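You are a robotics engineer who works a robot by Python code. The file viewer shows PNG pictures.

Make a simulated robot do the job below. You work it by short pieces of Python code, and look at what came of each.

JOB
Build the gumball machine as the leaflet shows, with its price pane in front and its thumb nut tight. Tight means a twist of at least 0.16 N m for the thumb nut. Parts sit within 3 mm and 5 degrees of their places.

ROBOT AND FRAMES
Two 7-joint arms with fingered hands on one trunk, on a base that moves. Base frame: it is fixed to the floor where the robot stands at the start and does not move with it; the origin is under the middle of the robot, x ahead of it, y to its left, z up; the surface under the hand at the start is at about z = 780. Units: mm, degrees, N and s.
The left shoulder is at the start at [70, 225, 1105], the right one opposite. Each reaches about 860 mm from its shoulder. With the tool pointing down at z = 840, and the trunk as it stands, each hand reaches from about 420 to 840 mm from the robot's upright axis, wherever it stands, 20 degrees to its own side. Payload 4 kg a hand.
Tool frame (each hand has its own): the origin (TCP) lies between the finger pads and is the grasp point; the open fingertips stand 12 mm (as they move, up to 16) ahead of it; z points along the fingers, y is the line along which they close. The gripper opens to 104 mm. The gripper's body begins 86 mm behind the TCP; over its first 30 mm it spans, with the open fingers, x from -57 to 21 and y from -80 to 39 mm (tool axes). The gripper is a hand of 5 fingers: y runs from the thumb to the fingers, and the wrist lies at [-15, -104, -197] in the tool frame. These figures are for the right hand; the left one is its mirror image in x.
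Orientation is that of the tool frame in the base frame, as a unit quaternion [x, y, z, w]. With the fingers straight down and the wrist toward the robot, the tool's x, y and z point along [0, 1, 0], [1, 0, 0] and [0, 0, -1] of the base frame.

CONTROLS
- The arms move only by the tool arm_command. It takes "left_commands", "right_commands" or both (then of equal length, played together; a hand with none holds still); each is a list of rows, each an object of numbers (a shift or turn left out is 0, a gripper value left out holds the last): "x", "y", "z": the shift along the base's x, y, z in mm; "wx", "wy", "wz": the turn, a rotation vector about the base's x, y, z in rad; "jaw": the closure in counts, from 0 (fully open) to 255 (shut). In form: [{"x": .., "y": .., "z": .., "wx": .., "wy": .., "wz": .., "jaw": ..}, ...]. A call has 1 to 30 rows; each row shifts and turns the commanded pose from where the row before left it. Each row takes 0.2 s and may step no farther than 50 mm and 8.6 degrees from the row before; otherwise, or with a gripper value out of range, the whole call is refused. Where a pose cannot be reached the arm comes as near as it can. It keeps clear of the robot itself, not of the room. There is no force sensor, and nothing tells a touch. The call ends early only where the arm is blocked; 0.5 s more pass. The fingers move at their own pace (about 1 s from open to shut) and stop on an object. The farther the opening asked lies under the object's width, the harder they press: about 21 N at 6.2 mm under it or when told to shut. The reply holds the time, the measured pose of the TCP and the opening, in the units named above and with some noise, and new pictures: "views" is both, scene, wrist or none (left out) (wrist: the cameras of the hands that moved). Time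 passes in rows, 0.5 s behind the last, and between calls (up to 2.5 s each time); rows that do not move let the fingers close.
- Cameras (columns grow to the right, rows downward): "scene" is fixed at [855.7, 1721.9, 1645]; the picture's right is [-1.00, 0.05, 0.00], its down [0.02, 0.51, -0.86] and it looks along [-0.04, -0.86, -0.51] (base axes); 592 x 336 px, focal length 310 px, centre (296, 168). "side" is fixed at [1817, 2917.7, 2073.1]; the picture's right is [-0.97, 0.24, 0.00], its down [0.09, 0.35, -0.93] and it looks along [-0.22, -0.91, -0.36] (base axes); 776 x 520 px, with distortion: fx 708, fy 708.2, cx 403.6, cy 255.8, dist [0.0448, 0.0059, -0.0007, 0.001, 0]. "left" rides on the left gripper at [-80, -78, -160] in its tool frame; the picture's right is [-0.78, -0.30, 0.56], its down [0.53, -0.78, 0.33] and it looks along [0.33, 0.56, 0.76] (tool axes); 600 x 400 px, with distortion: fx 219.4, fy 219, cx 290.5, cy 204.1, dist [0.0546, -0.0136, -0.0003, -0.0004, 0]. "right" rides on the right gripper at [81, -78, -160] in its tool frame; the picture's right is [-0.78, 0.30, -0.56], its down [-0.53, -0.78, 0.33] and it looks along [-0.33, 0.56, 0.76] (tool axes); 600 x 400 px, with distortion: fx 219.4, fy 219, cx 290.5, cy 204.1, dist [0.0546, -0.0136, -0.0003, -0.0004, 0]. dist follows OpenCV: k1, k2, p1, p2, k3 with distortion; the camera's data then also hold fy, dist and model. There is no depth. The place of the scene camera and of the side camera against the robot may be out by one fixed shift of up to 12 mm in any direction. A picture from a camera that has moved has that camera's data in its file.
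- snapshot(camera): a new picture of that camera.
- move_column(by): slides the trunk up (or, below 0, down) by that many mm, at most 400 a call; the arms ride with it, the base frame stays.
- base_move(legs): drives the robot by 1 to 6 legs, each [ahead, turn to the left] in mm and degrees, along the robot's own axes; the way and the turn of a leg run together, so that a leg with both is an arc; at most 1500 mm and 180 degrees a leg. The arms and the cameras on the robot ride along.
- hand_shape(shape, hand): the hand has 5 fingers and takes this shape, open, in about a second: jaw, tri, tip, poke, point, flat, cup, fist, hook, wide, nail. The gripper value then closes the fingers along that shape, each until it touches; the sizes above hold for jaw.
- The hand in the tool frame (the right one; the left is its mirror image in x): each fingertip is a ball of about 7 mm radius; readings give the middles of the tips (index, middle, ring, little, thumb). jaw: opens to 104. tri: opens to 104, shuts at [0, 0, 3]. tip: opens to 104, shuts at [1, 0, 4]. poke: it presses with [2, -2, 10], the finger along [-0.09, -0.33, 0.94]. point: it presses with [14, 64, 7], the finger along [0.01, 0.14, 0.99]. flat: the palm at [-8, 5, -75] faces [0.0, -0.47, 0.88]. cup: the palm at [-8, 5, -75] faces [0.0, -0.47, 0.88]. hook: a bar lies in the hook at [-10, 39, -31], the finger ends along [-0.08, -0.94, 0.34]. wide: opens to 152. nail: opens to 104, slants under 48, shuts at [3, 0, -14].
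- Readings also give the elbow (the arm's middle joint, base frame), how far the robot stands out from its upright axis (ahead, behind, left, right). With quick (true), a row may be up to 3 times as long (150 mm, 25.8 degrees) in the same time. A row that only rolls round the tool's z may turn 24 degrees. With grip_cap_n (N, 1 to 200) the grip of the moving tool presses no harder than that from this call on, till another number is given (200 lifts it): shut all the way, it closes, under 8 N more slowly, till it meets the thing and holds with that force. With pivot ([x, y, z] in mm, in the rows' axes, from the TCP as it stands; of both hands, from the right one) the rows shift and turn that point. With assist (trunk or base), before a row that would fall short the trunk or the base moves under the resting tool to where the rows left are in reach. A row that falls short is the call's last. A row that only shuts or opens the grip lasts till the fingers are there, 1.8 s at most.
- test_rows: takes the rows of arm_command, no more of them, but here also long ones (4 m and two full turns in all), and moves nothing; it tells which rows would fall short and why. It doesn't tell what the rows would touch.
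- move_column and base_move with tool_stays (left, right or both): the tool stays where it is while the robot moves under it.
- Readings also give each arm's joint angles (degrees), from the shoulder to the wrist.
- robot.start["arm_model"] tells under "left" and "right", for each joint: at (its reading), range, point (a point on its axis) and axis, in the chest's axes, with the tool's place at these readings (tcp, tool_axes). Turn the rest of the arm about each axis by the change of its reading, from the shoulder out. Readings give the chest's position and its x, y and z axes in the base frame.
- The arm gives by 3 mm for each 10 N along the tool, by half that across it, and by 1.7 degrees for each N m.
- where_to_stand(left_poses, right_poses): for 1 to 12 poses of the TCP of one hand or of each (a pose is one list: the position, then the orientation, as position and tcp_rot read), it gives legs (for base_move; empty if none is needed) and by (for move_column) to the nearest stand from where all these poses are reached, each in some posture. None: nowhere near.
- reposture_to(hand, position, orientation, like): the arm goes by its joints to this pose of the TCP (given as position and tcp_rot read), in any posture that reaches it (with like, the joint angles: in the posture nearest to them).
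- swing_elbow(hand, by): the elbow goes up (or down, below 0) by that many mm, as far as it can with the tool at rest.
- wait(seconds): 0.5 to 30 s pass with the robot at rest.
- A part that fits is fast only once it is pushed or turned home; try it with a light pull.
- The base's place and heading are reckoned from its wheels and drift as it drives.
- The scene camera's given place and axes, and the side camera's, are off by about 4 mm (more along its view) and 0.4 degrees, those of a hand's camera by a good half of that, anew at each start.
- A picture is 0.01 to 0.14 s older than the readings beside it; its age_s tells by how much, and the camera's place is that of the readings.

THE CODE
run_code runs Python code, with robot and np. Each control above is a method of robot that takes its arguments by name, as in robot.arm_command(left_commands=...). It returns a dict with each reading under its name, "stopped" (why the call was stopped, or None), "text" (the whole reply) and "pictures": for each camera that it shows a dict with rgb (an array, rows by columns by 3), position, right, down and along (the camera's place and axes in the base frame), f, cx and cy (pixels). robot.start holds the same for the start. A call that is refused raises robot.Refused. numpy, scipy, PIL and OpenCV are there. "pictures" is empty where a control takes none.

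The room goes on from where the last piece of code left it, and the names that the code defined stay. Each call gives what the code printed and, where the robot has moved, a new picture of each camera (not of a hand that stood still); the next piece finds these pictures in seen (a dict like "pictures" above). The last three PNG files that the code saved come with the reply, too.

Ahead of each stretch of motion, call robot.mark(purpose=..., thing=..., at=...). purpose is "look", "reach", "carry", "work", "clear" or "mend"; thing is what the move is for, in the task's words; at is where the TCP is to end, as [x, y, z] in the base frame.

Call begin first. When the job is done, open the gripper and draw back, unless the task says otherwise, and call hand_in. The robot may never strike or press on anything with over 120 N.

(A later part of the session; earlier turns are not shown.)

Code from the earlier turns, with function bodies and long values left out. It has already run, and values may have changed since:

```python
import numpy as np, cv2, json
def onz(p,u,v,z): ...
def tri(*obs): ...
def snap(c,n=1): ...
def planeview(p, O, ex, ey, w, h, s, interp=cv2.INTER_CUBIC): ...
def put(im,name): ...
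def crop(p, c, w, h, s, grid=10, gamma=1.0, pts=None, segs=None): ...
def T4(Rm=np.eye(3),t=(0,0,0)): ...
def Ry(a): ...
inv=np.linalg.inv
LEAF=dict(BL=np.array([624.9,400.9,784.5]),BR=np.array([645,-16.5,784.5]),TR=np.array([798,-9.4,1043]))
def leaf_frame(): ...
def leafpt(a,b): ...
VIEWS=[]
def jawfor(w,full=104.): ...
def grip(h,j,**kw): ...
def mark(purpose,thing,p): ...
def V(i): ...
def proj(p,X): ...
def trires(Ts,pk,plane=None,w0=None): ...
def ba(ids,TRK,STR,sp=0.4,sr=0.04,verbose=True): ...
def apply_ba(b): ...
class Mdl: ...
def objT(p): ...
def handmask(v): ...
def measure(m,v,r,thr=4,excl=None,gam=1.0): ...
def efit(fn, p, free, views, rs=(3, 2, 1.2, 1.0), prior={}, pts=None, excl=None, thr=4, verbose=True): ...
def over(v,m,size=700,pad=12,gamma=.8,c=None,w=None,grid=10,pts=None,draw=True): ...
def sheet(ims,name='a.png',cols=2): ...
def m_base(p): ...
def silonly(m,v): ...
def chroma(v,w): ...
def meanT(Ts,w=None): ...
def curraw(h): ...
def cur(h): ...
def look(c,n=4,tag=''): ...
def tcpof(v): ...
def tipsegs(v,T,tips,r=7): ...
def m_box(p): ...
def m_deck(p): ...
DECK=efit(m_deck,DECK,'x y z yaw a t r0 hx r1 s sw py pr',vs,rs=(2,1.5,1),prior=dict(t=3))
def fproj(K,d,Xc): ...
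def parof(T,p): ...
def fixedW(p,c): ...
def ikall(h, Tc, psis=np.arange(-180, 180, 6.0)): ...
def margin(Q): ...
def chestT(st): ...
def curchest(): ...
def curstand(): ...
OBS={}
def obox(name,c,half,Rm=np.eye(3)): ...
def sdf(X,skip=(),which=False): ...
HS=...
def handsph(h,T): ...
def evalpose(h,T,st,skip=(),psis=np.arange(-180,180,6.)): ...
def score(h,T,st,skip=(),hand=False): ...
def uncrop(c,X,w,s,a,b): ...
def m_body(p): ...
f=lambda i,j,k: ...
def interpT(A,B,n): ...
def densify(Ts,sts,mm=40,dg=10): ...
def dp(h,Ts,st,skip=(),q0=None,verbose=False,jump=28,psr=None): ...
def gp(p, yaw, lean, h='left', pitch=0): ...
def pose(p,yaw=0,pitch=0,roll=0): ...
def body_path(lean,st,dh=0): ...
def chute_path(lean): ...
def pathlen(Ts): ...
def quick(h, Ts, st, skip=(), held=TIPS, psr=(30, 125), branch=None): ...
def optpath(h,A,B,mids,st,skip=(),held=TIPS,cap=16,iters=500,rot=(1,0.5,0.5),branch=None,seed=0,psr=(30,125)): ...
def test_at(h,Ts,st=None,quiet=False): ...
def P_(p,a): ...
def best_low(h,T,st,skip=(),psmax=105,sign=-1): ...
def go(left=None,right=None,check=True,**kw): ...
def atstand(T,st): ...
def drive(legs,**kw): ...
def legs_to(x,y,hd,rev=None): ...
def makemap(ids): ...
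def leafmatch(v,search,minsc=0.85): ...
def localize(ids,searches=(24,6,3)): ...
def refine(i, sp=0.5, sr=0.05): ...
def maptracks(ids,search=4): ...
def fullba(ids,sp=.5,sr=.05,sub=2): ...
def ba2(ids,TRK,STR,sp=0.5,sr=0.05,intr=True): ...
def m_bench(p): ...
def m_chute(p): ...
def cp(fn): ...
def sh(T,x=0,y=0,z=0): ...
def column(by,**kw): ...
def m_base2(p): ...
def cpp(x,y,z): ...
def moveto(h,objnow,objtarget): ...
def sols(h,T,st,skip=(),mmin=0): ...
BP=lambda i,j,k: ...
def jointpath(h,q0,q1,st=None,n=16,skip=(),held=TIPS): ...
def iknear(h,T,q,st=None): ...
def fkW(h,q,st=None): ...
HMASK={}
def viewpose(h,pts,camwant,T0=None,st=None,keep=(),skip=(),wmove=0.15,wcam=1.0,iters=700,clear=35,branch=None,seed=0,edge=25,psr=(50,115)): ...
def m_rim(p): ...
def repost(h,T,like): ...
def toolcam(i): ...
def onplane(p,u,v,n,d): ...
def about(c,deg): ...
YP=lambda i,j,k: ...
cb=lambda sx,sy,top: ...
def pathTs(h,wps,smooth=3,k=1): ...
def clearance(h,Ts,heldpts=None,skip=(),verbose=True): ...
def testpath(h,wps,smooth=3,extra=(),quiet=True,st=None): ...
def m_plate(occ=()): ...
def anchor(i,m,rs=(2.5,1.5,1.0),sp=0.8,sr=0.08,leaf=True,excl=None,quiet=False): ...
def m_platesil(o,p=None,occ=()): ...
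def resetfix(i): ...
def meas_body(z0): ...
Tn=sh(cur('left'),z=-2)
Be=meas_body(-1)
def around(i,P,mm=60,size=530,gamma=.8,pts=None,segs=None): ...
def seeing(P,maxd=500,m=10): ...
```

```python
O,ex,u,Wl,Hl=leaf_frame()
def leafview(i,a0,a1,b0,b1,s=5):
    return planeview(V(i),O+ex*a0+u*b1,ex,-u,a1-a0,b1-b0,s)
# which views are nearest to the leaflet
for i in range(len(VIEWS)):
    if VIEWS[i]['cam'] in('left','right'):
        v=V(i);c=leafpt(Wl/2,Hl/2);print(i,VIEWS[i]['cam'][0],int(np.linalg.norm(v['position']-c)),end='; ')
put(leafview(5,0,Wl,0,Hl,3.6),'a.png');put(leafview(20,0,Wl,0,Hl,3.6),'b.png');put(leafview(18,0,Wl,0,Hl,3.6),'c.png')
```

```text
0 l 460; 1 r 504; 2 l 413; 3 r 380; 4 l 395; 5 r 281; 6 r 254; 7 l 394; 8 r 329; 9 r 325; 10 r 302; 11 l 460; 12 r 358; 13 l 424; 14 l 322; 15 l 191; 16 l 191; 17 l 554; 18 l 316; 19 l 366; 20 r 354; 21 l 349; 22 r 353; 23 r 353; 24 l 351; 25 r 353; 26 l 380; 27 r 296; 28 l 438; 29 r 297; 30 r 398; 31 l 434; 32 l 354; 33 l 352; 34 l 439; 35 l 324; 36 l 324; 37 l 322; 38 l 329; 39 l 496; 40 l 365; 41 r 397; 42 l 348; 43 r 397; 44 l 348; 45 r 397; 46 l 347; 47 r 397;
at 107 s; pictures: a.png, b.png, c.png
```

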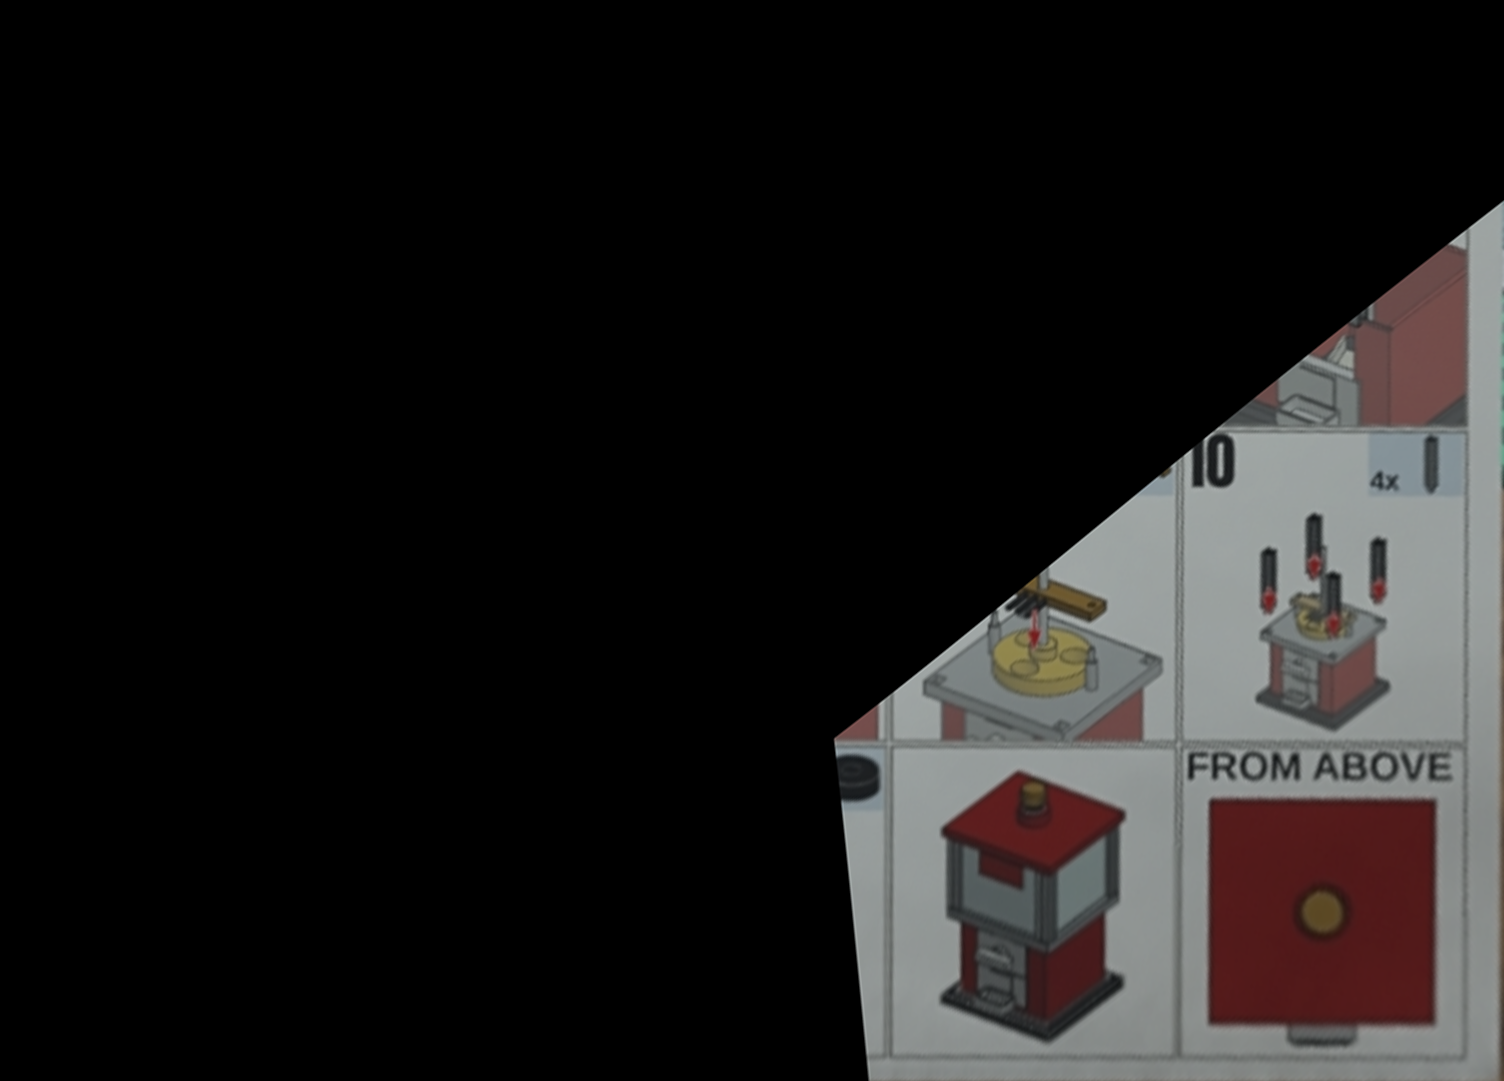

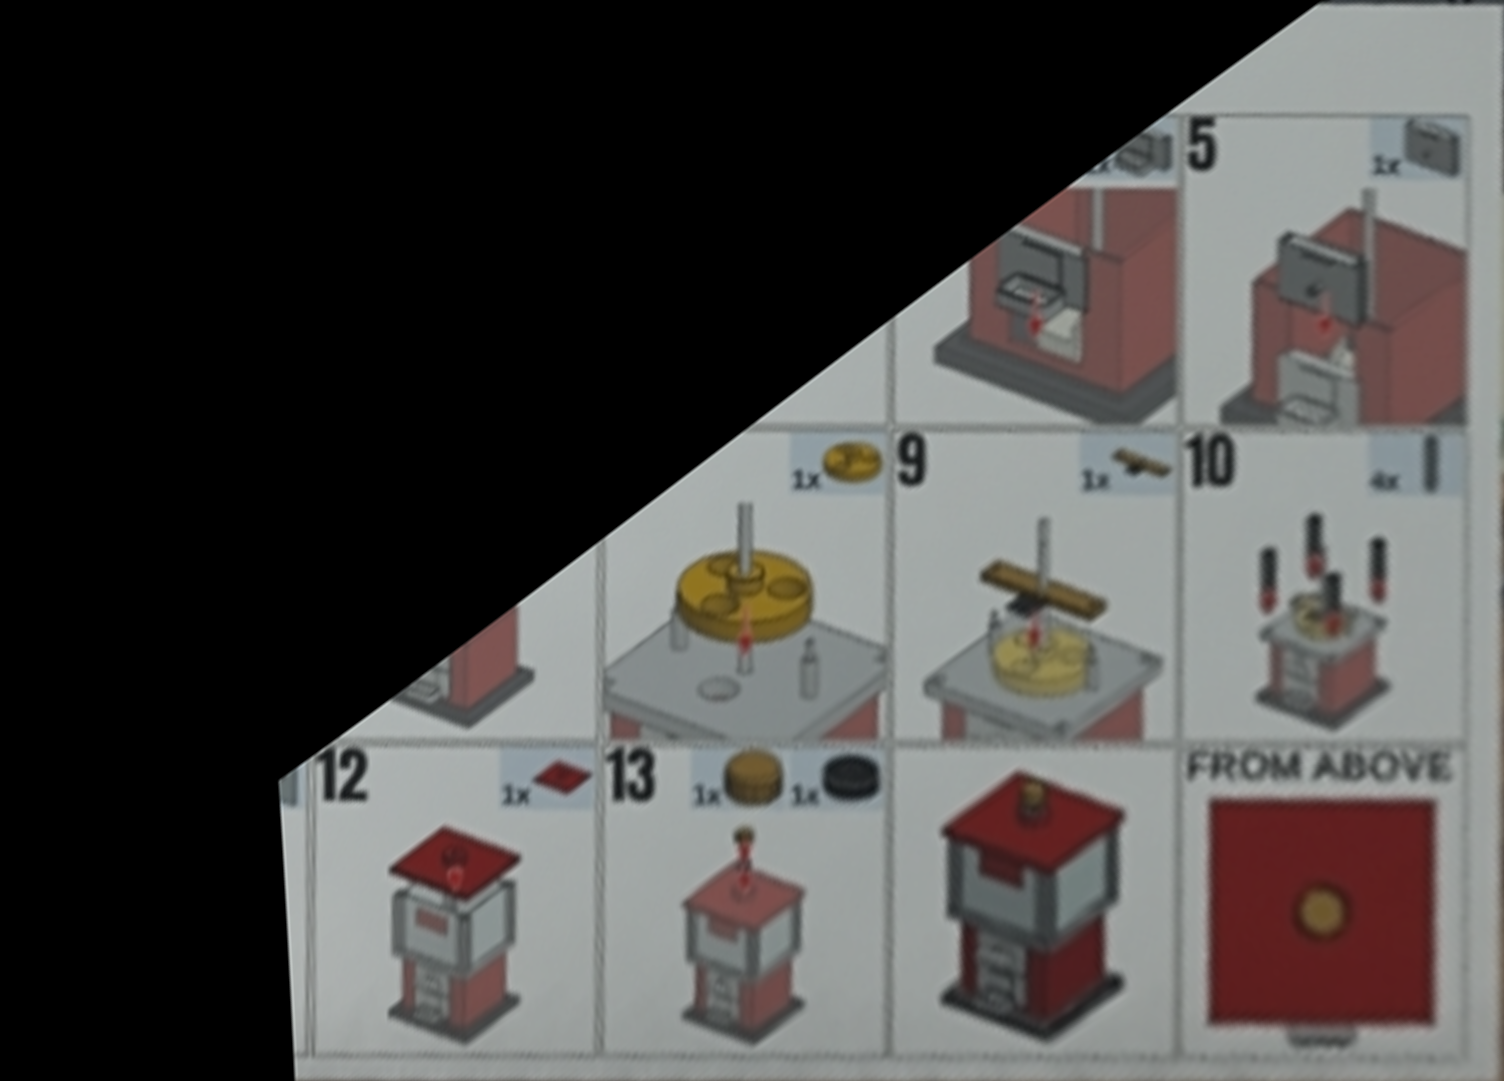

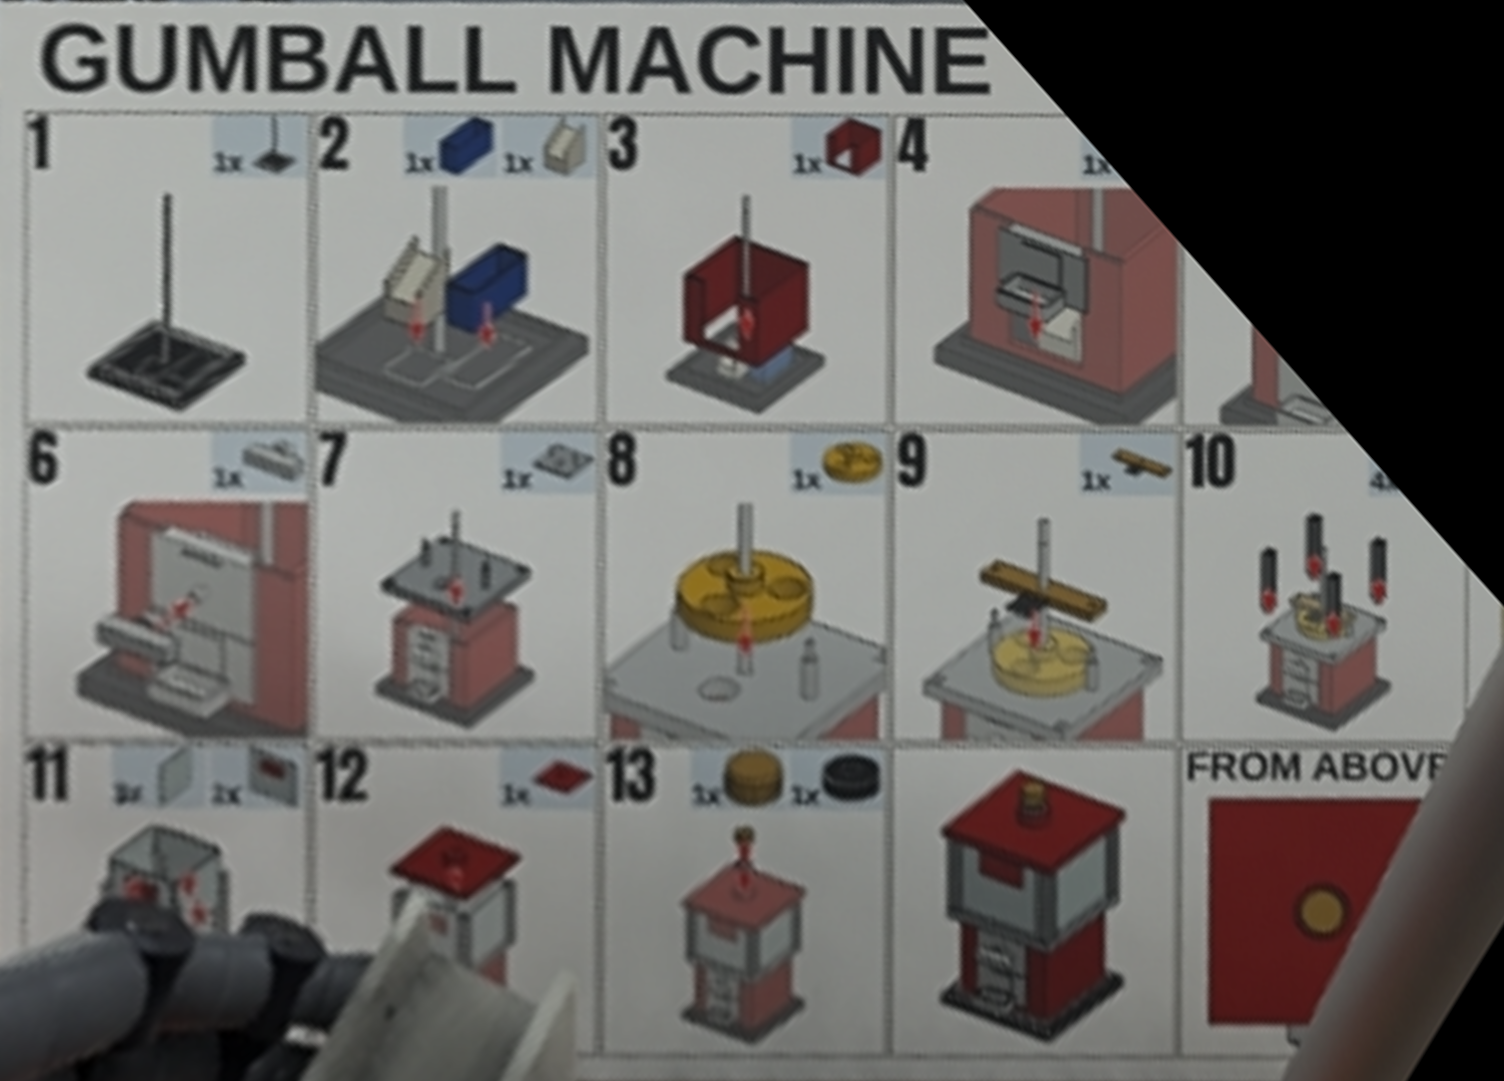

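```python
for nm,P in dict(crank=(901,69,790),washer=(910,-8,785),brush=(860,-106,790),wheel=(452,538,790),nut=(820,648,790),lid=(502,366,790)).items(): print(nm,seeing(P,700))
Dn=fixedW(snap('side',8),'D'); Sn=fixedW(snap('scene',8),'S')
sheet([around(i,(901,69,790),40) for i in(13,14,15,16,Sn,Dn)]+[around(i,(910,-8,785),30) for i in(3,14,16)],'a.png',3)
sheet([around(i,(860,-100,790),80) for i in(3,5,8,9,30,Sn)]+[around(i,(452,538,790),60) for i in(2,4,28)],'b.png',3)
```

```text
crank [(2, 670), (3, 563), (4, 656), (5, 439), (6, 399), (7, 655), (10, 544), (11, 683), (12, 582), (13, 617), (14, 483), (15, 333), (16, 333), (18, 569), (19, 579), (20, 567), (21, 556), (22, 566), (23, 566), (24, 556), (25, 566), (26, 594), (27, 542), (29, 541), (34, 665)]
washer [(3, 571), (5, 444), (6, 404), (8, 458), (9, 449), (10, 575), (12, 603), (13, 677), (14, 551), (15, 402), (16, 402), (18, 606), (20, 585), (22, 584), (23, 584), (25, 584), (27, 577), (29, 577)]
brush [(1, 683), (3, 544), (5, 416), (6, 374), (8, 413), (9, 404), (10, 575), (12, 590), (14, 629), (15, 481), (16, 480), (18, 614), (20, 568), (22, 567), (23, 567), (25, 568), (27, 582), (29, 582), (30, 617), (41, 616), (43, 616), (45, 616), (47, 616)]
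wheel [(18, 402), (19, 499), (21, 494), (24, 493), (26, 507), (28, 389)]
nut [(13, 461), (18, 626), (28, 521), (31, 445), (32, 336), (33, 340), (35, 397), (36, 397), (37, 391), (38, 403)]
lid [(0, 501), (2, 415), (4, 349), (7, 348), (19, 373), (21, 360), (24, 358), (26, 386)]
at 107 s; pictures: a.png, b.png
```

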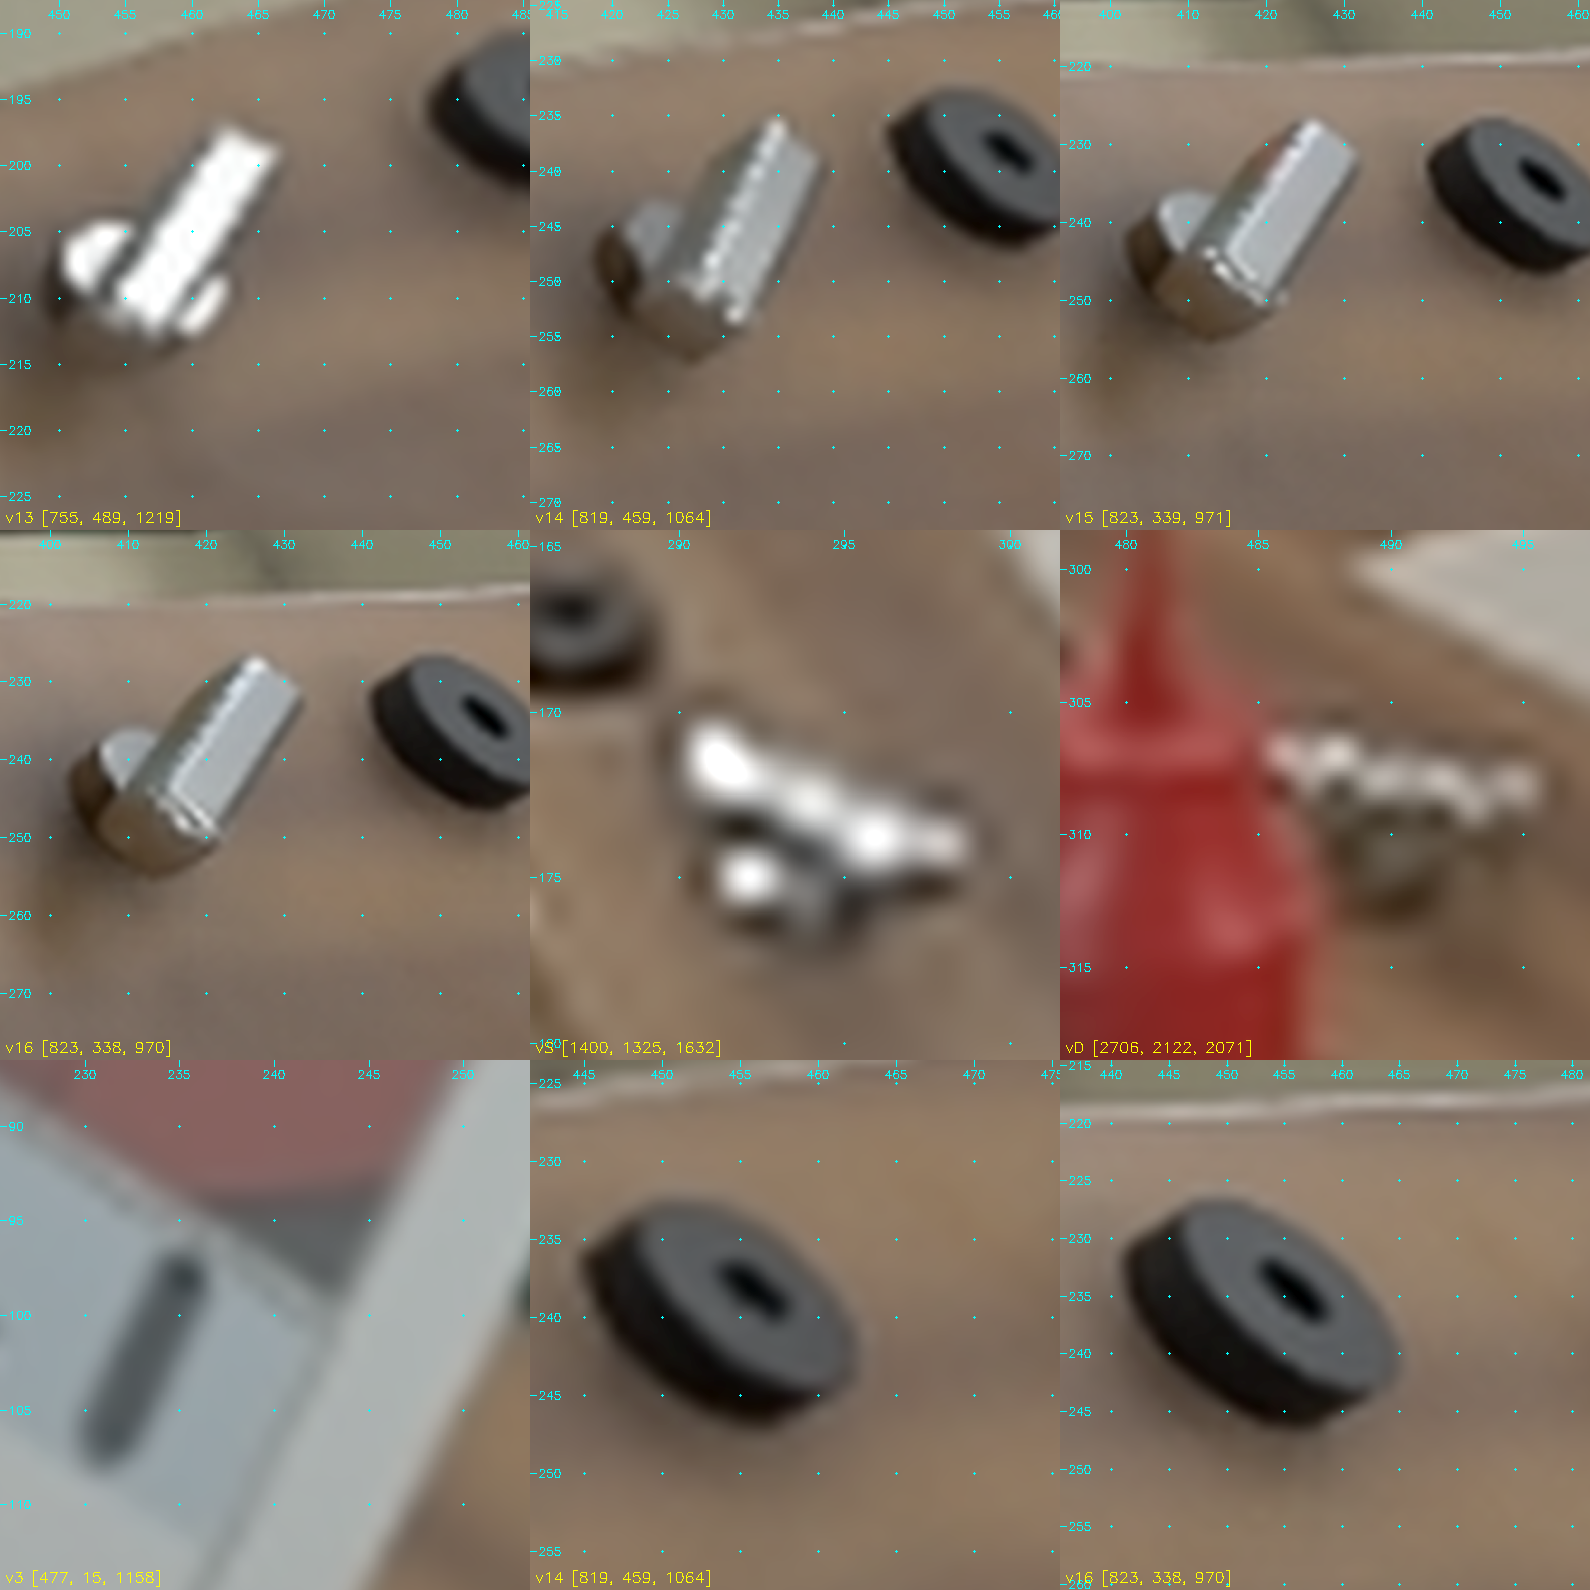

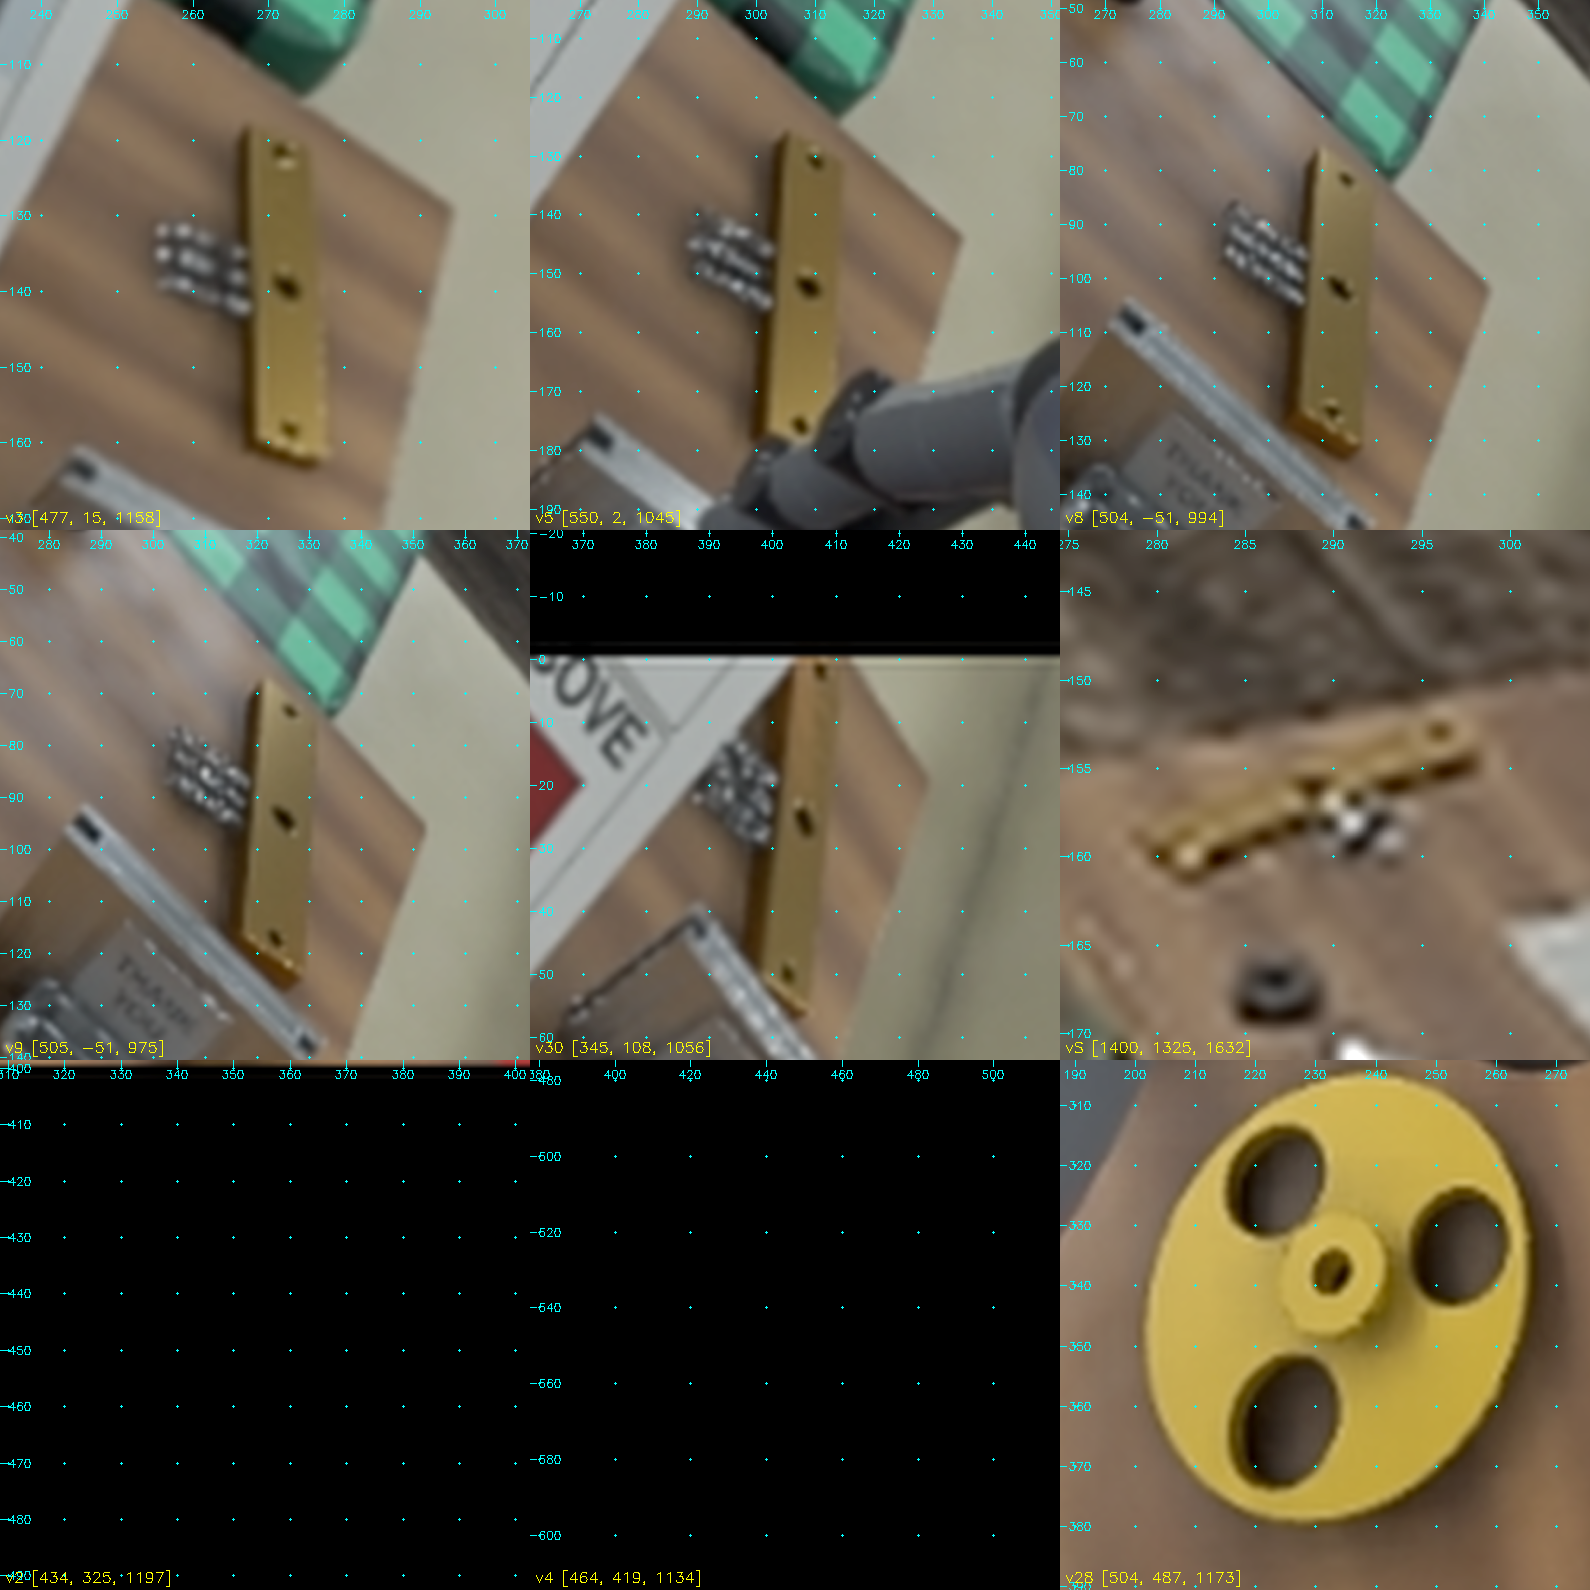

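```python
def m_crank(p):
    # origin: hub's open face ; z from hub to bar ; bar along y
    m=Mdl();m.T=objT(p);r=p['r'];h=p['hh']
    m.circ((0,0,h),r,28,tag='hubtop');m.circ((0,0,0),r,28,tag='hubbot');m.sil((0,0,0),(0,0,h),r,4,'hubsil');m.cyl(0,0,r,0,h)
    m.box(-p['t']/2,p['t']/2,-p['L']/2,p['L']/2,h,p['H'],8,4,tag='bar')
    return m.fin()
for nm,ob in dict(far1=[(13,462.7,196.8),(14,434.8,235.3),(15,426,226.7),(16,426.5,226.7)],far2=[(13,466.8,199),(14,439.3,239),(15,432,231),(16,432.5,231)],near1=[(13,454,210.3),(14,427.5,250),(15,413,243.8),(16,413.5,243.8)],near2=[(13,457.5,212.5),(14,431.8,254),(15,421.5,249.8),(16,421.5,249.6)]).items():
    X,e=tri(*[(V(i),a,b) for i,a,b in ob]);print(nm,X.round(1),e,[onz(V(i),a,b,803).round(1).tolist() for i,a,b in ob[1:3]])
print(tri((V(13),460.3,204.5),(V(14),433.4,244.6),(V(16),423.3,237.5),(Sn,294.5,173),(Dn,490.5,307.7)))
CR=dict(x=901,y=69,z=780,yaw=0,r=10.5,hh=11,t=10,L=50,H=23)
sheet([over(V(i),m_crank(CR),size=530,pad=8) for i in(13,14,16)]+[over(k,m_crank(CR),size=530,pad=5) for k in(Sn,Dn)],'a.png',3)
```

```text
far1 [922.4  64.8 800.5] [0.2, 0.5, 0.2, 0.7] [[921.9, 68.2, 803.0], [921.1, 68.8, 803.0]]
far2 [913.8  64.3 803.1] [0.1, 0.3, 0.5, 0.4] [[913.7, 64.7, 803.0], [914.5, 63.9, 803.0]]
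near1 [900.4 104.3 799.6] [0.6, 0.2, 0.8, 0.1] [[899.1, 108.8, 803.0], [899.6, 109.2, 803.0]]
near2 [890.8 106.2 804.6] [0.6, 1.4, 0.8, 0.8] [[891.3, 106.1, 803.0], [891.5, 102.5, 803.0]]
(array([905.9,  87.7, 803.1]), [1.3, 0.1, 0.4, 1.1, 1.0])
at 107 s; pictures: a.png
```

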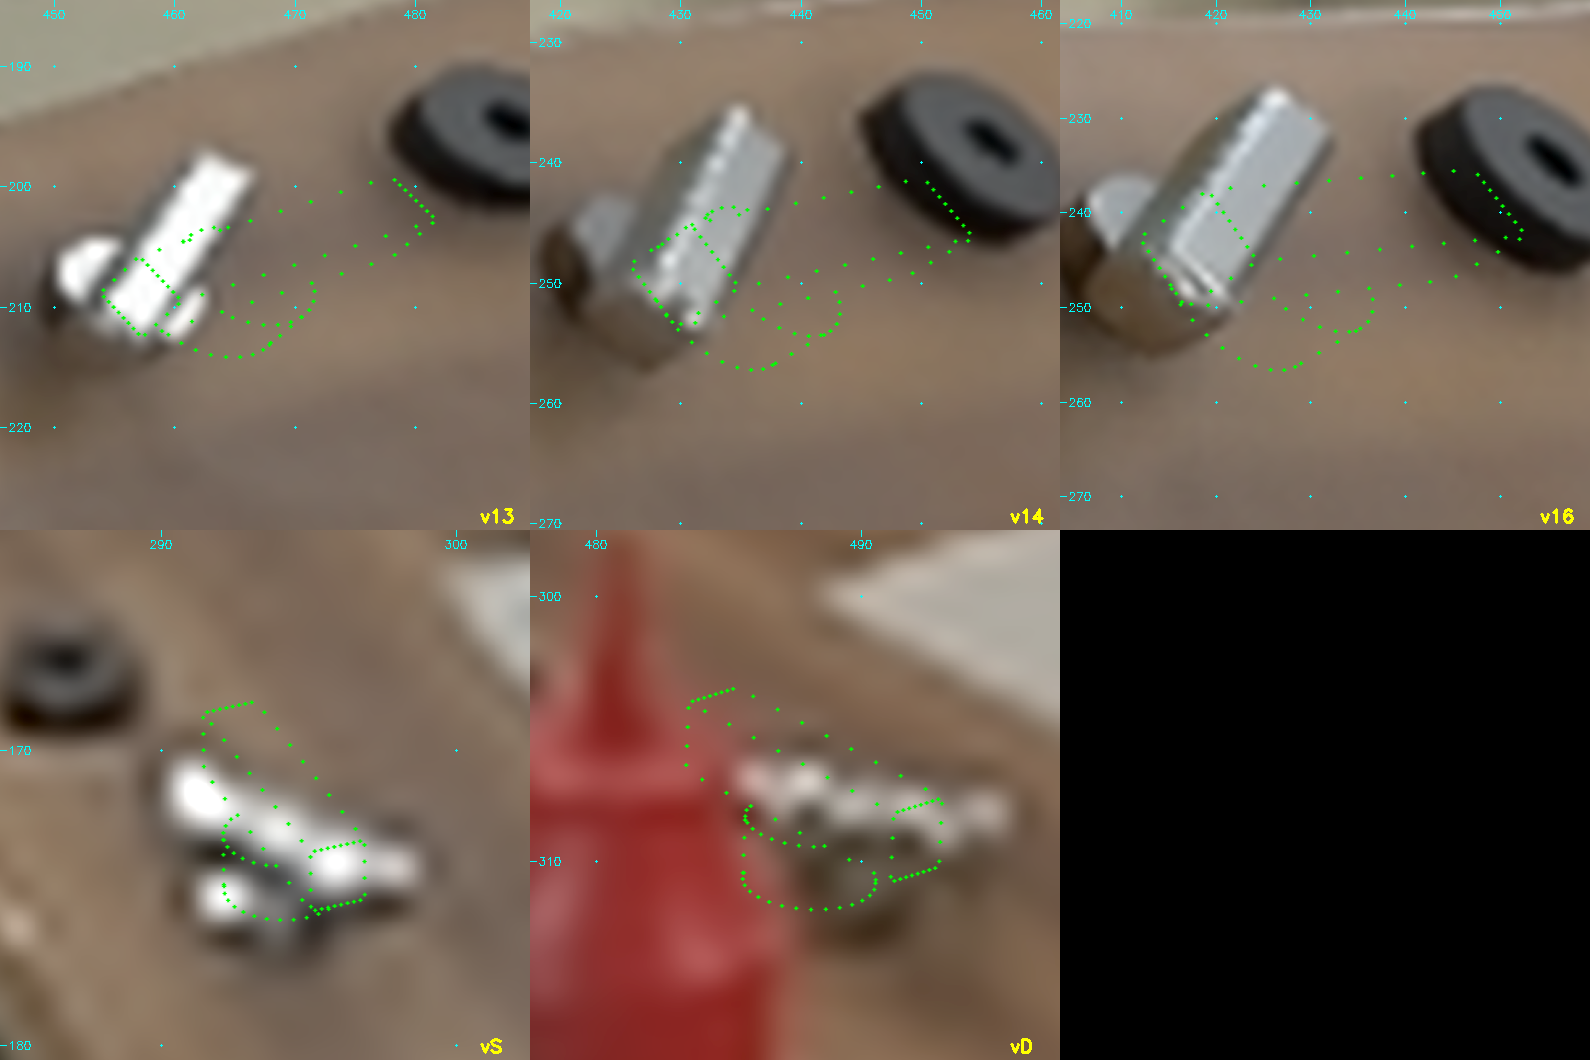

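```python
CR=dict(x=906.5,y=86,z=780,yaw=28,r=10.5,hh=10,t=10,L=48,H=23)
CR=efit(m_crank,CR,'x y yaw r hh t L H',[V(13),V(14),V(15),V(16)],rs=(1.5,1.2,1,.8),prior=dict(t=1,hh=2,H=1.5,L=2,r=1.5))
def m_washer(p):
    m=Mdl();m.T=objT(p);r=p['r'];h=p['h']
    m.circ((0,0,h),r,32,tag='top');m.circ((0,0,0),r,32,tag='bot');m.circ((0,0,h),p['ri'],16,tag='hole');m.sil((0,0,0),(0,0,h),r,4,'sil');m.cyl(0,0,r,0,h)
    return m.fin()
X,e=tri((V(14),455.8,238.3),(V(16),455.8,234.6),(Sn,286.8,167));print(X,e)
WA=efit(m_washer,dict(x=X[0],y=X[1],z=780,r=14,h=9,ri=4.5),'x y r h ri',[V(13),V(14),V(15),V(16)],rs=(2,1.2,1,.8))
def m_cover(p):
    m=Mdl();m.T=objT(p);w=p['w']/2;t=p['t']/2;h=p['h'];g=p['g']/2;d=w-p['d']
    for z,tg in((h,'top'),(0,'bot')):
        m.seg((-t,-w,z),(-t,w,z),14,tag=tg+'f');m.seg((t,-w,z),(t,w,z),14,tag=tg+'b')
    for j in(-1,1):
        m.seg((-t,j*w,0),(-t,j*w,h),8,tag='vf');m.seg((t,j*w,0),(t,j*w,h),8,tag='vb')
        m.seg((-g,j*w,h),(-g,j*d,h),2,tag='gr',m=.3);m.seg((g,j*w,h),(g,j*d,h),2,tag='gr',m=.3);m.seg((-g,j*d,h),(g,j*d,h),2,tag='gr',m=.3)
    m.solid(-t,t,-d,d,0,h);m.solid(-t,-g,-w,w,0,h);m.solid(g,t,-w,w,0,h)
    m.box(-t-p['cl'],-t,-p['cw']/2,p['cw']/2,p['c0'],p['ch'],8,3,tag='cup')
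    return m.fin()
CV=dict(x=729.5,y=-91.8,z=780,yaw=-3.5,w=74.5,t=11,h=44.5,g=6,d=6.5,cl=26,cw=44,c0=0,ch=15)
CV=efit(m_cover,CV,'x y yaw w t h cl cw ch g d',[V(i) for i in(3,5,8,9,30)],rs=(1.5,1.2,1,.8),prior=dict(g=1,d=1,t=1.5),excl={5:['top','vb','gr','vf'],'all':None})
def m_coin(p):
    # upright frame like the cover: -x front, z up, origin bottom middle
    m=Mdl();m.T=objT(p)@(T4(Ry(90)) if p.get('lying') else np.eye(4));w=p['w']/2;t=p['t']/2;h=p['h'];g=p['g']/2;d=w-p['d']
    for z,tg in((h,'top'),(0,'bot')):
        m.seg((-t,-w,z),(-t,w,z),14,tag=tg+'f');m.seg((t,-w,z),(t,w,z),14,tag=tg+'b')
    for j in(-1,1):
        m.seg((-t,j*w,0),(-t,j*w,h),10,tag='vf');m.seg((t,j*w,0),(t,j*w,h),10,tag='vb')
    m.solid(-t,t,-d,d,0,h);m.solid(-t,-g,-w,w,0,h);m.solid(g,t,-w,w,0,h)
    m.seg((-t,-12,p['zc']),(-t,12,p['zc']),6,kind=2,tag='slot')
    a=np.radians(np.arange(0,360,30));m.add(np.c_[0*a-t-p['sl'],p['sr']*np.cos(a),p['zs']+p['sr']*np.sin(a)],np.c_[0*a,-np.sin(a),np.cos(a)],0,0,'spin')
    m.sil((-t,0,p['zs']),(-t-p['sl'],0,p['zs']),p['sr'],3,'spsil')
    return m.fin()
CP=dict(x=790.6,y=554.5,z=799.8,yaw=-29,w=74,t=11.3,h=53.5,g=6,d=6.5,zc=47,zs=23.5,sl=9,sr=4,lying=1)
CP=efit(m_coin,CP,'x y z yaw w t h zc zs sl sr',[V(i) for i in(28,31,32,33,35,37,38)],rs=(1.5,1.2,1,.8),prior=dict(t=1,sr=1,sl=2))
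sheet([over(V(i),m_crank(CR),size=530,pad=8) for i in(13,16)]+[over(V(16),m_washer(WA),size=530,pad=8)]+[over(V(i),m_cover(CV),size=530,pad=8) for i in(3,8,30)]+[over(V(i),m_coin(CP),size=530,pad=8) for i in(31,33,38)],'a.png',3)
```

```text
x=906.58(0.10) y=87.25(0.25) yaw=29.44(0.28) r=10.03(0.09) hh=8.36(0.23) t=8.38(0.14) L=44.14(0.27) H=23.60(0.20)
   n/medres: [(13, 82, 0.23), (14, 73, 0.29), (15, 86, 0.18), (16, 92, 0.33)]
[914.2  -1.7 788.2] [1.1, 0.7, 1.6]
x=913.57(0.08) y=1.95(0.17) r=13.72(0.07) h=9.43(0.12) ri=3.98(0.11)
   n/medres: [(13, 74, 0.08), (14, 73, 0.14), (15, 74, 0.1), (16, 73, 0.18)]
x=730.44(0.23) y=-91.99(0.08) yaw=-2.48(0.17) w=73.61(0.17) t=12.81(0.21) h=43.82(0.18) cl=26.60(0.20) cw=43.31(0.17) ch=15.54(0.17) g=4.94(0.37) d=6.15(0.20)
   n/medres: [(3, 109, 0.24), (5, 38, 0.25), (8, 107, 0.12), (9, 107, 0.27), (30, 110, 0.25)]
x=790.27(0.09) y=554.66(0.08) z=799.94(0.13) yaw=-29.53(0.11) w=74.68(0.14) t=10.80(0.16) h=53.62(0.10) zc=47.58(0.13) zs=24.01(0.15) sl=9.23(0.22) sr=3.81(0.07)
   n/medres: [(28, 75, 0.35), (31, 90, 0.18), (32, 93, 0.17), (33, 94, 0.14), (35, 79, 0.3), (37, 84, 0.28), (38, 87, 0.38)]
at 107 s; pictures: a.png
```

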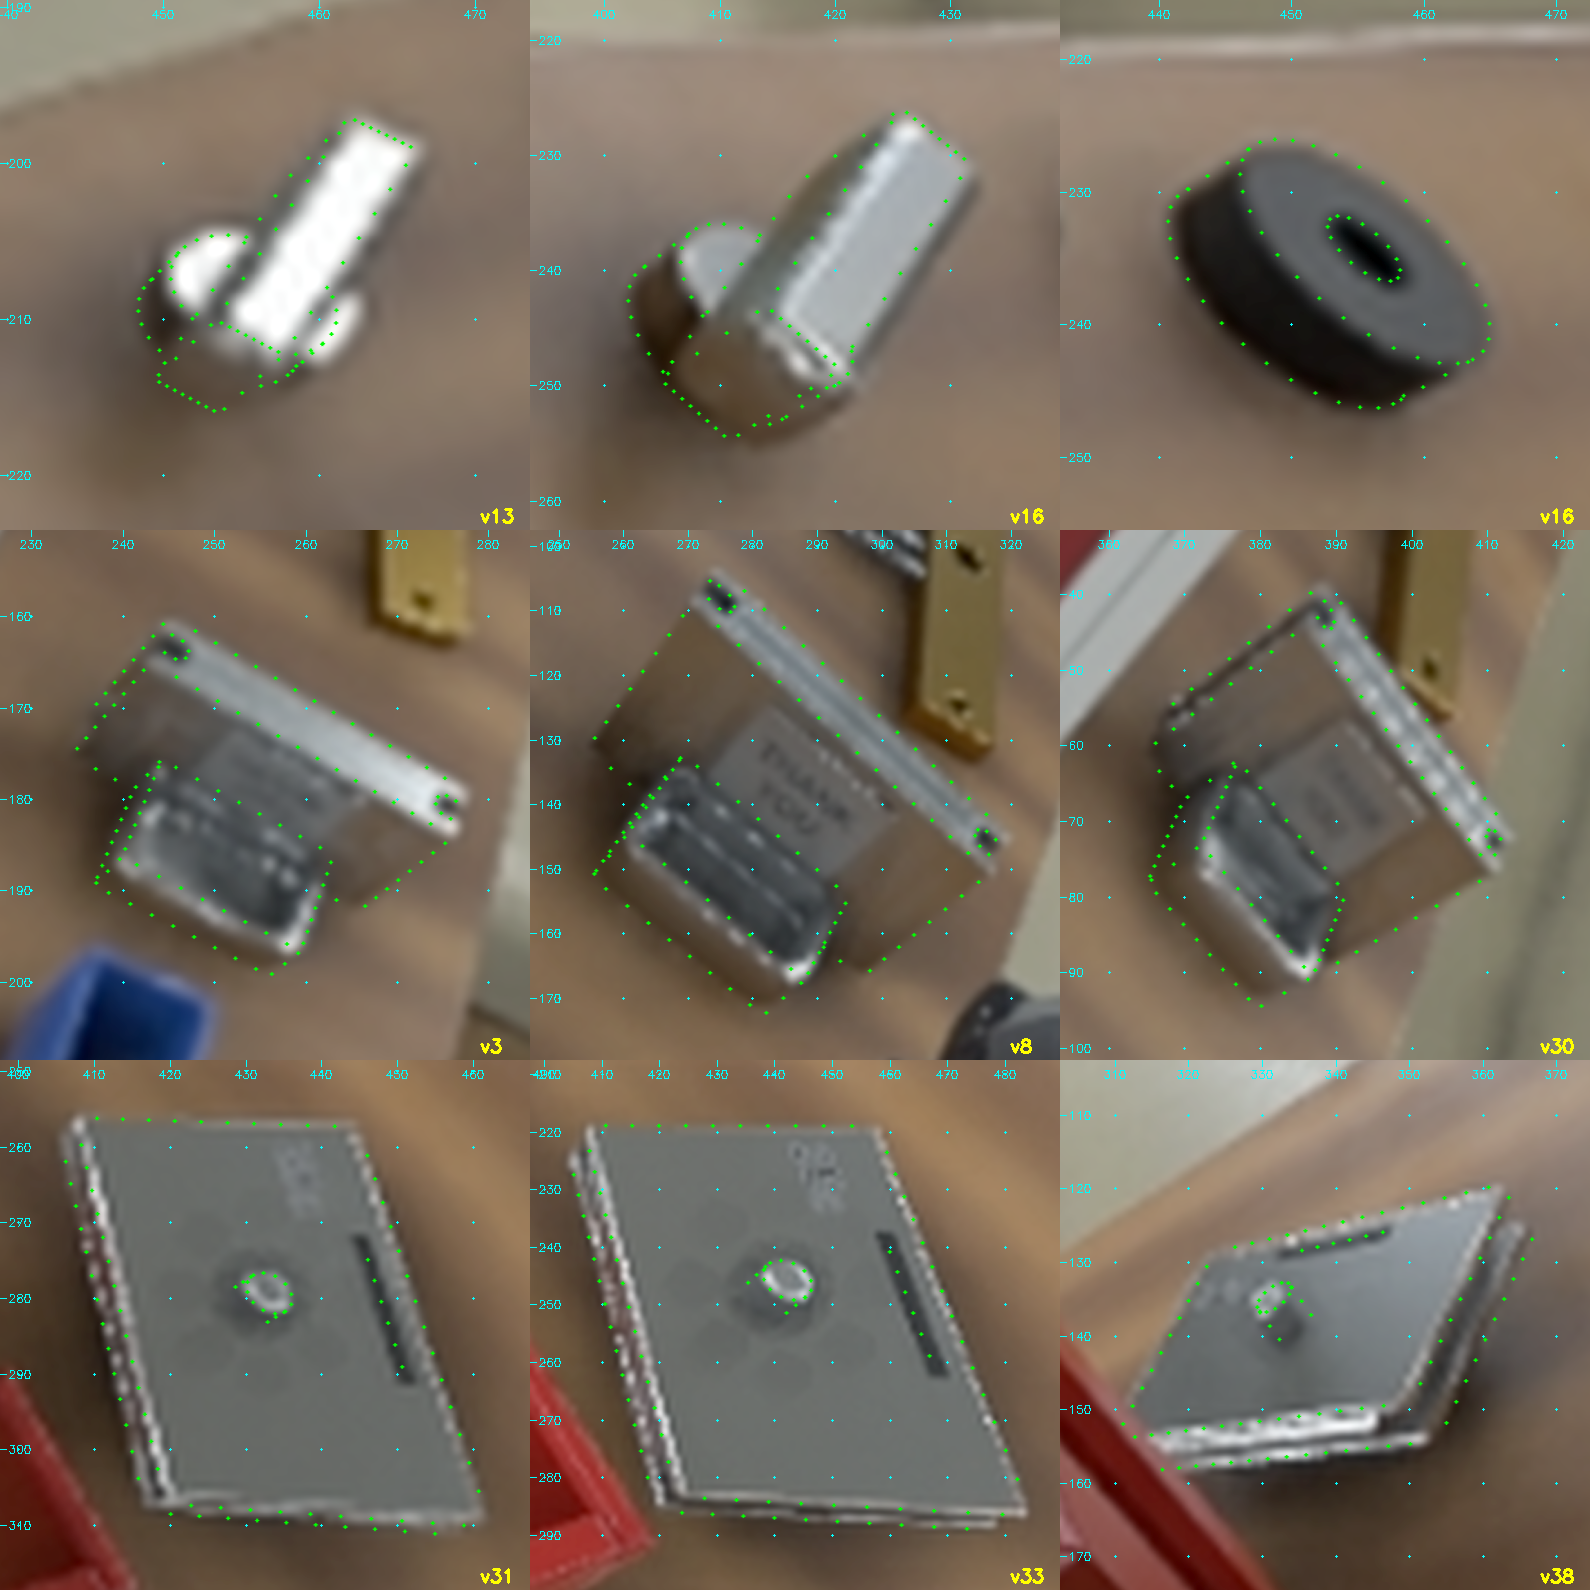

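```python
print(seeing((473,-55,800),600))
for k,(Ti,hf) in OBS.items(): print(k,inv(Ti)[:3,3].round(),hf)
print(HS.round().tolist()); print(DECK)
sheet([around(i,(473,-55,800),105,size=530,gamma=.7) for i in(1,3,30,46,42,27,20,Sn,Dn)],'a.png',3)
```

```text
[(0, 533), (1, 479), (3, 365), (8, 196), (9, 177), (10, 341), (12, 358), (20, 358), (22, 358), (23, 358), (25, 358), (27, 343), (29, 340), (40, 480), (42, 453), (44, 450), (46, 450)]
bench [655. 450. 760.] [302. 612.  20.]
bench2 [ 655. 1500.  760.] [302. 430.  20.]
leaflet [707. 196. 916.] [208.9 150.2   3. ]
gus0 [750. 336. 840.] [55.  4. 60.]
gusb0 [750. 336. 930.] [28.  4. 45.]
gus1 [762.  56. 840.] [55.  4. 60.]
gusb1 [762.  56. 930.] [28.  4. 45.]
rod [494. 174. 935.] [  4.   4. 136.]
plate [494. 174. 792.] [79. 79. 12.]
body [673. 588. 835.] [63. 63. 56.]
posts [715. 770. 850.] [70. 50. 60.]
panes [705. 880. 850.] [80. 70. 55.]
tray [455. 730. 800.] [ 75. 100.  20.]
deck [473. -55. 795.] [75. 75. 12.]
deckposts [473. -55. 825.] [ 6. 57. 20.]
lid [502. 366. 795.] [80. 80. 15.]
sofa [1500. -520.  500.] [680.  40. 510.]
bottles [1075.  250.  860.] [ 35.  60. 110.]
mech [820. 548. 797.] [32. 40. 20.]
foot [725. 200. 783.] [100. 210.   4.]
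chute [464. 174. 826.] [19. 16. 26.]
box [499. 136. 819.] [34. 14. 19.]
[[-15.0, -104.0, -197.0, 42.0], [-15.0, -72.0, -155.0, 38.0], [-15.0, -45.0, -118.0, 34.0], [0.0, -15.0, -90.0, 23.0], [-35.0, -15.0, -92.0, 23.0], [8.0, 12.0, -68.0, 14.0], [-12.0, 14.0, -68.0, 14.0], [-45.0, 10.0, -72.0, 13.0], [4.0, -48.0, -72.0, 20.0], [2.0, -45.0, -42.0, 14.0], [-30.0, 10.0, -40.0, 12.0], [-43.0, 8.0, -48.0, 11.0], [84.0, -83.0, -167.0, 26.0], [62.0, -82.0, -166.0, 12.0], [35.0, -80.0, -162.0, 12.0]]
{'x': 473.00897168613307, 'y': -55.13368589814002, 'z': 805.7766043866255, 'yaw': -8.167581629964284, 'a': 148.81132643443357, 't': 0.0665478552331508, 'r0': 4.414481045576722, 'hx': -28.80370856867179, 'r1': 13.148924700596533, 's': 65.50075571516051, 'sw': 10.422622551250063, 'py': 51.43943048959705, 'ph': 28, 'pr': 4.891026088483033}
at 107 s; pictures: a.png
```

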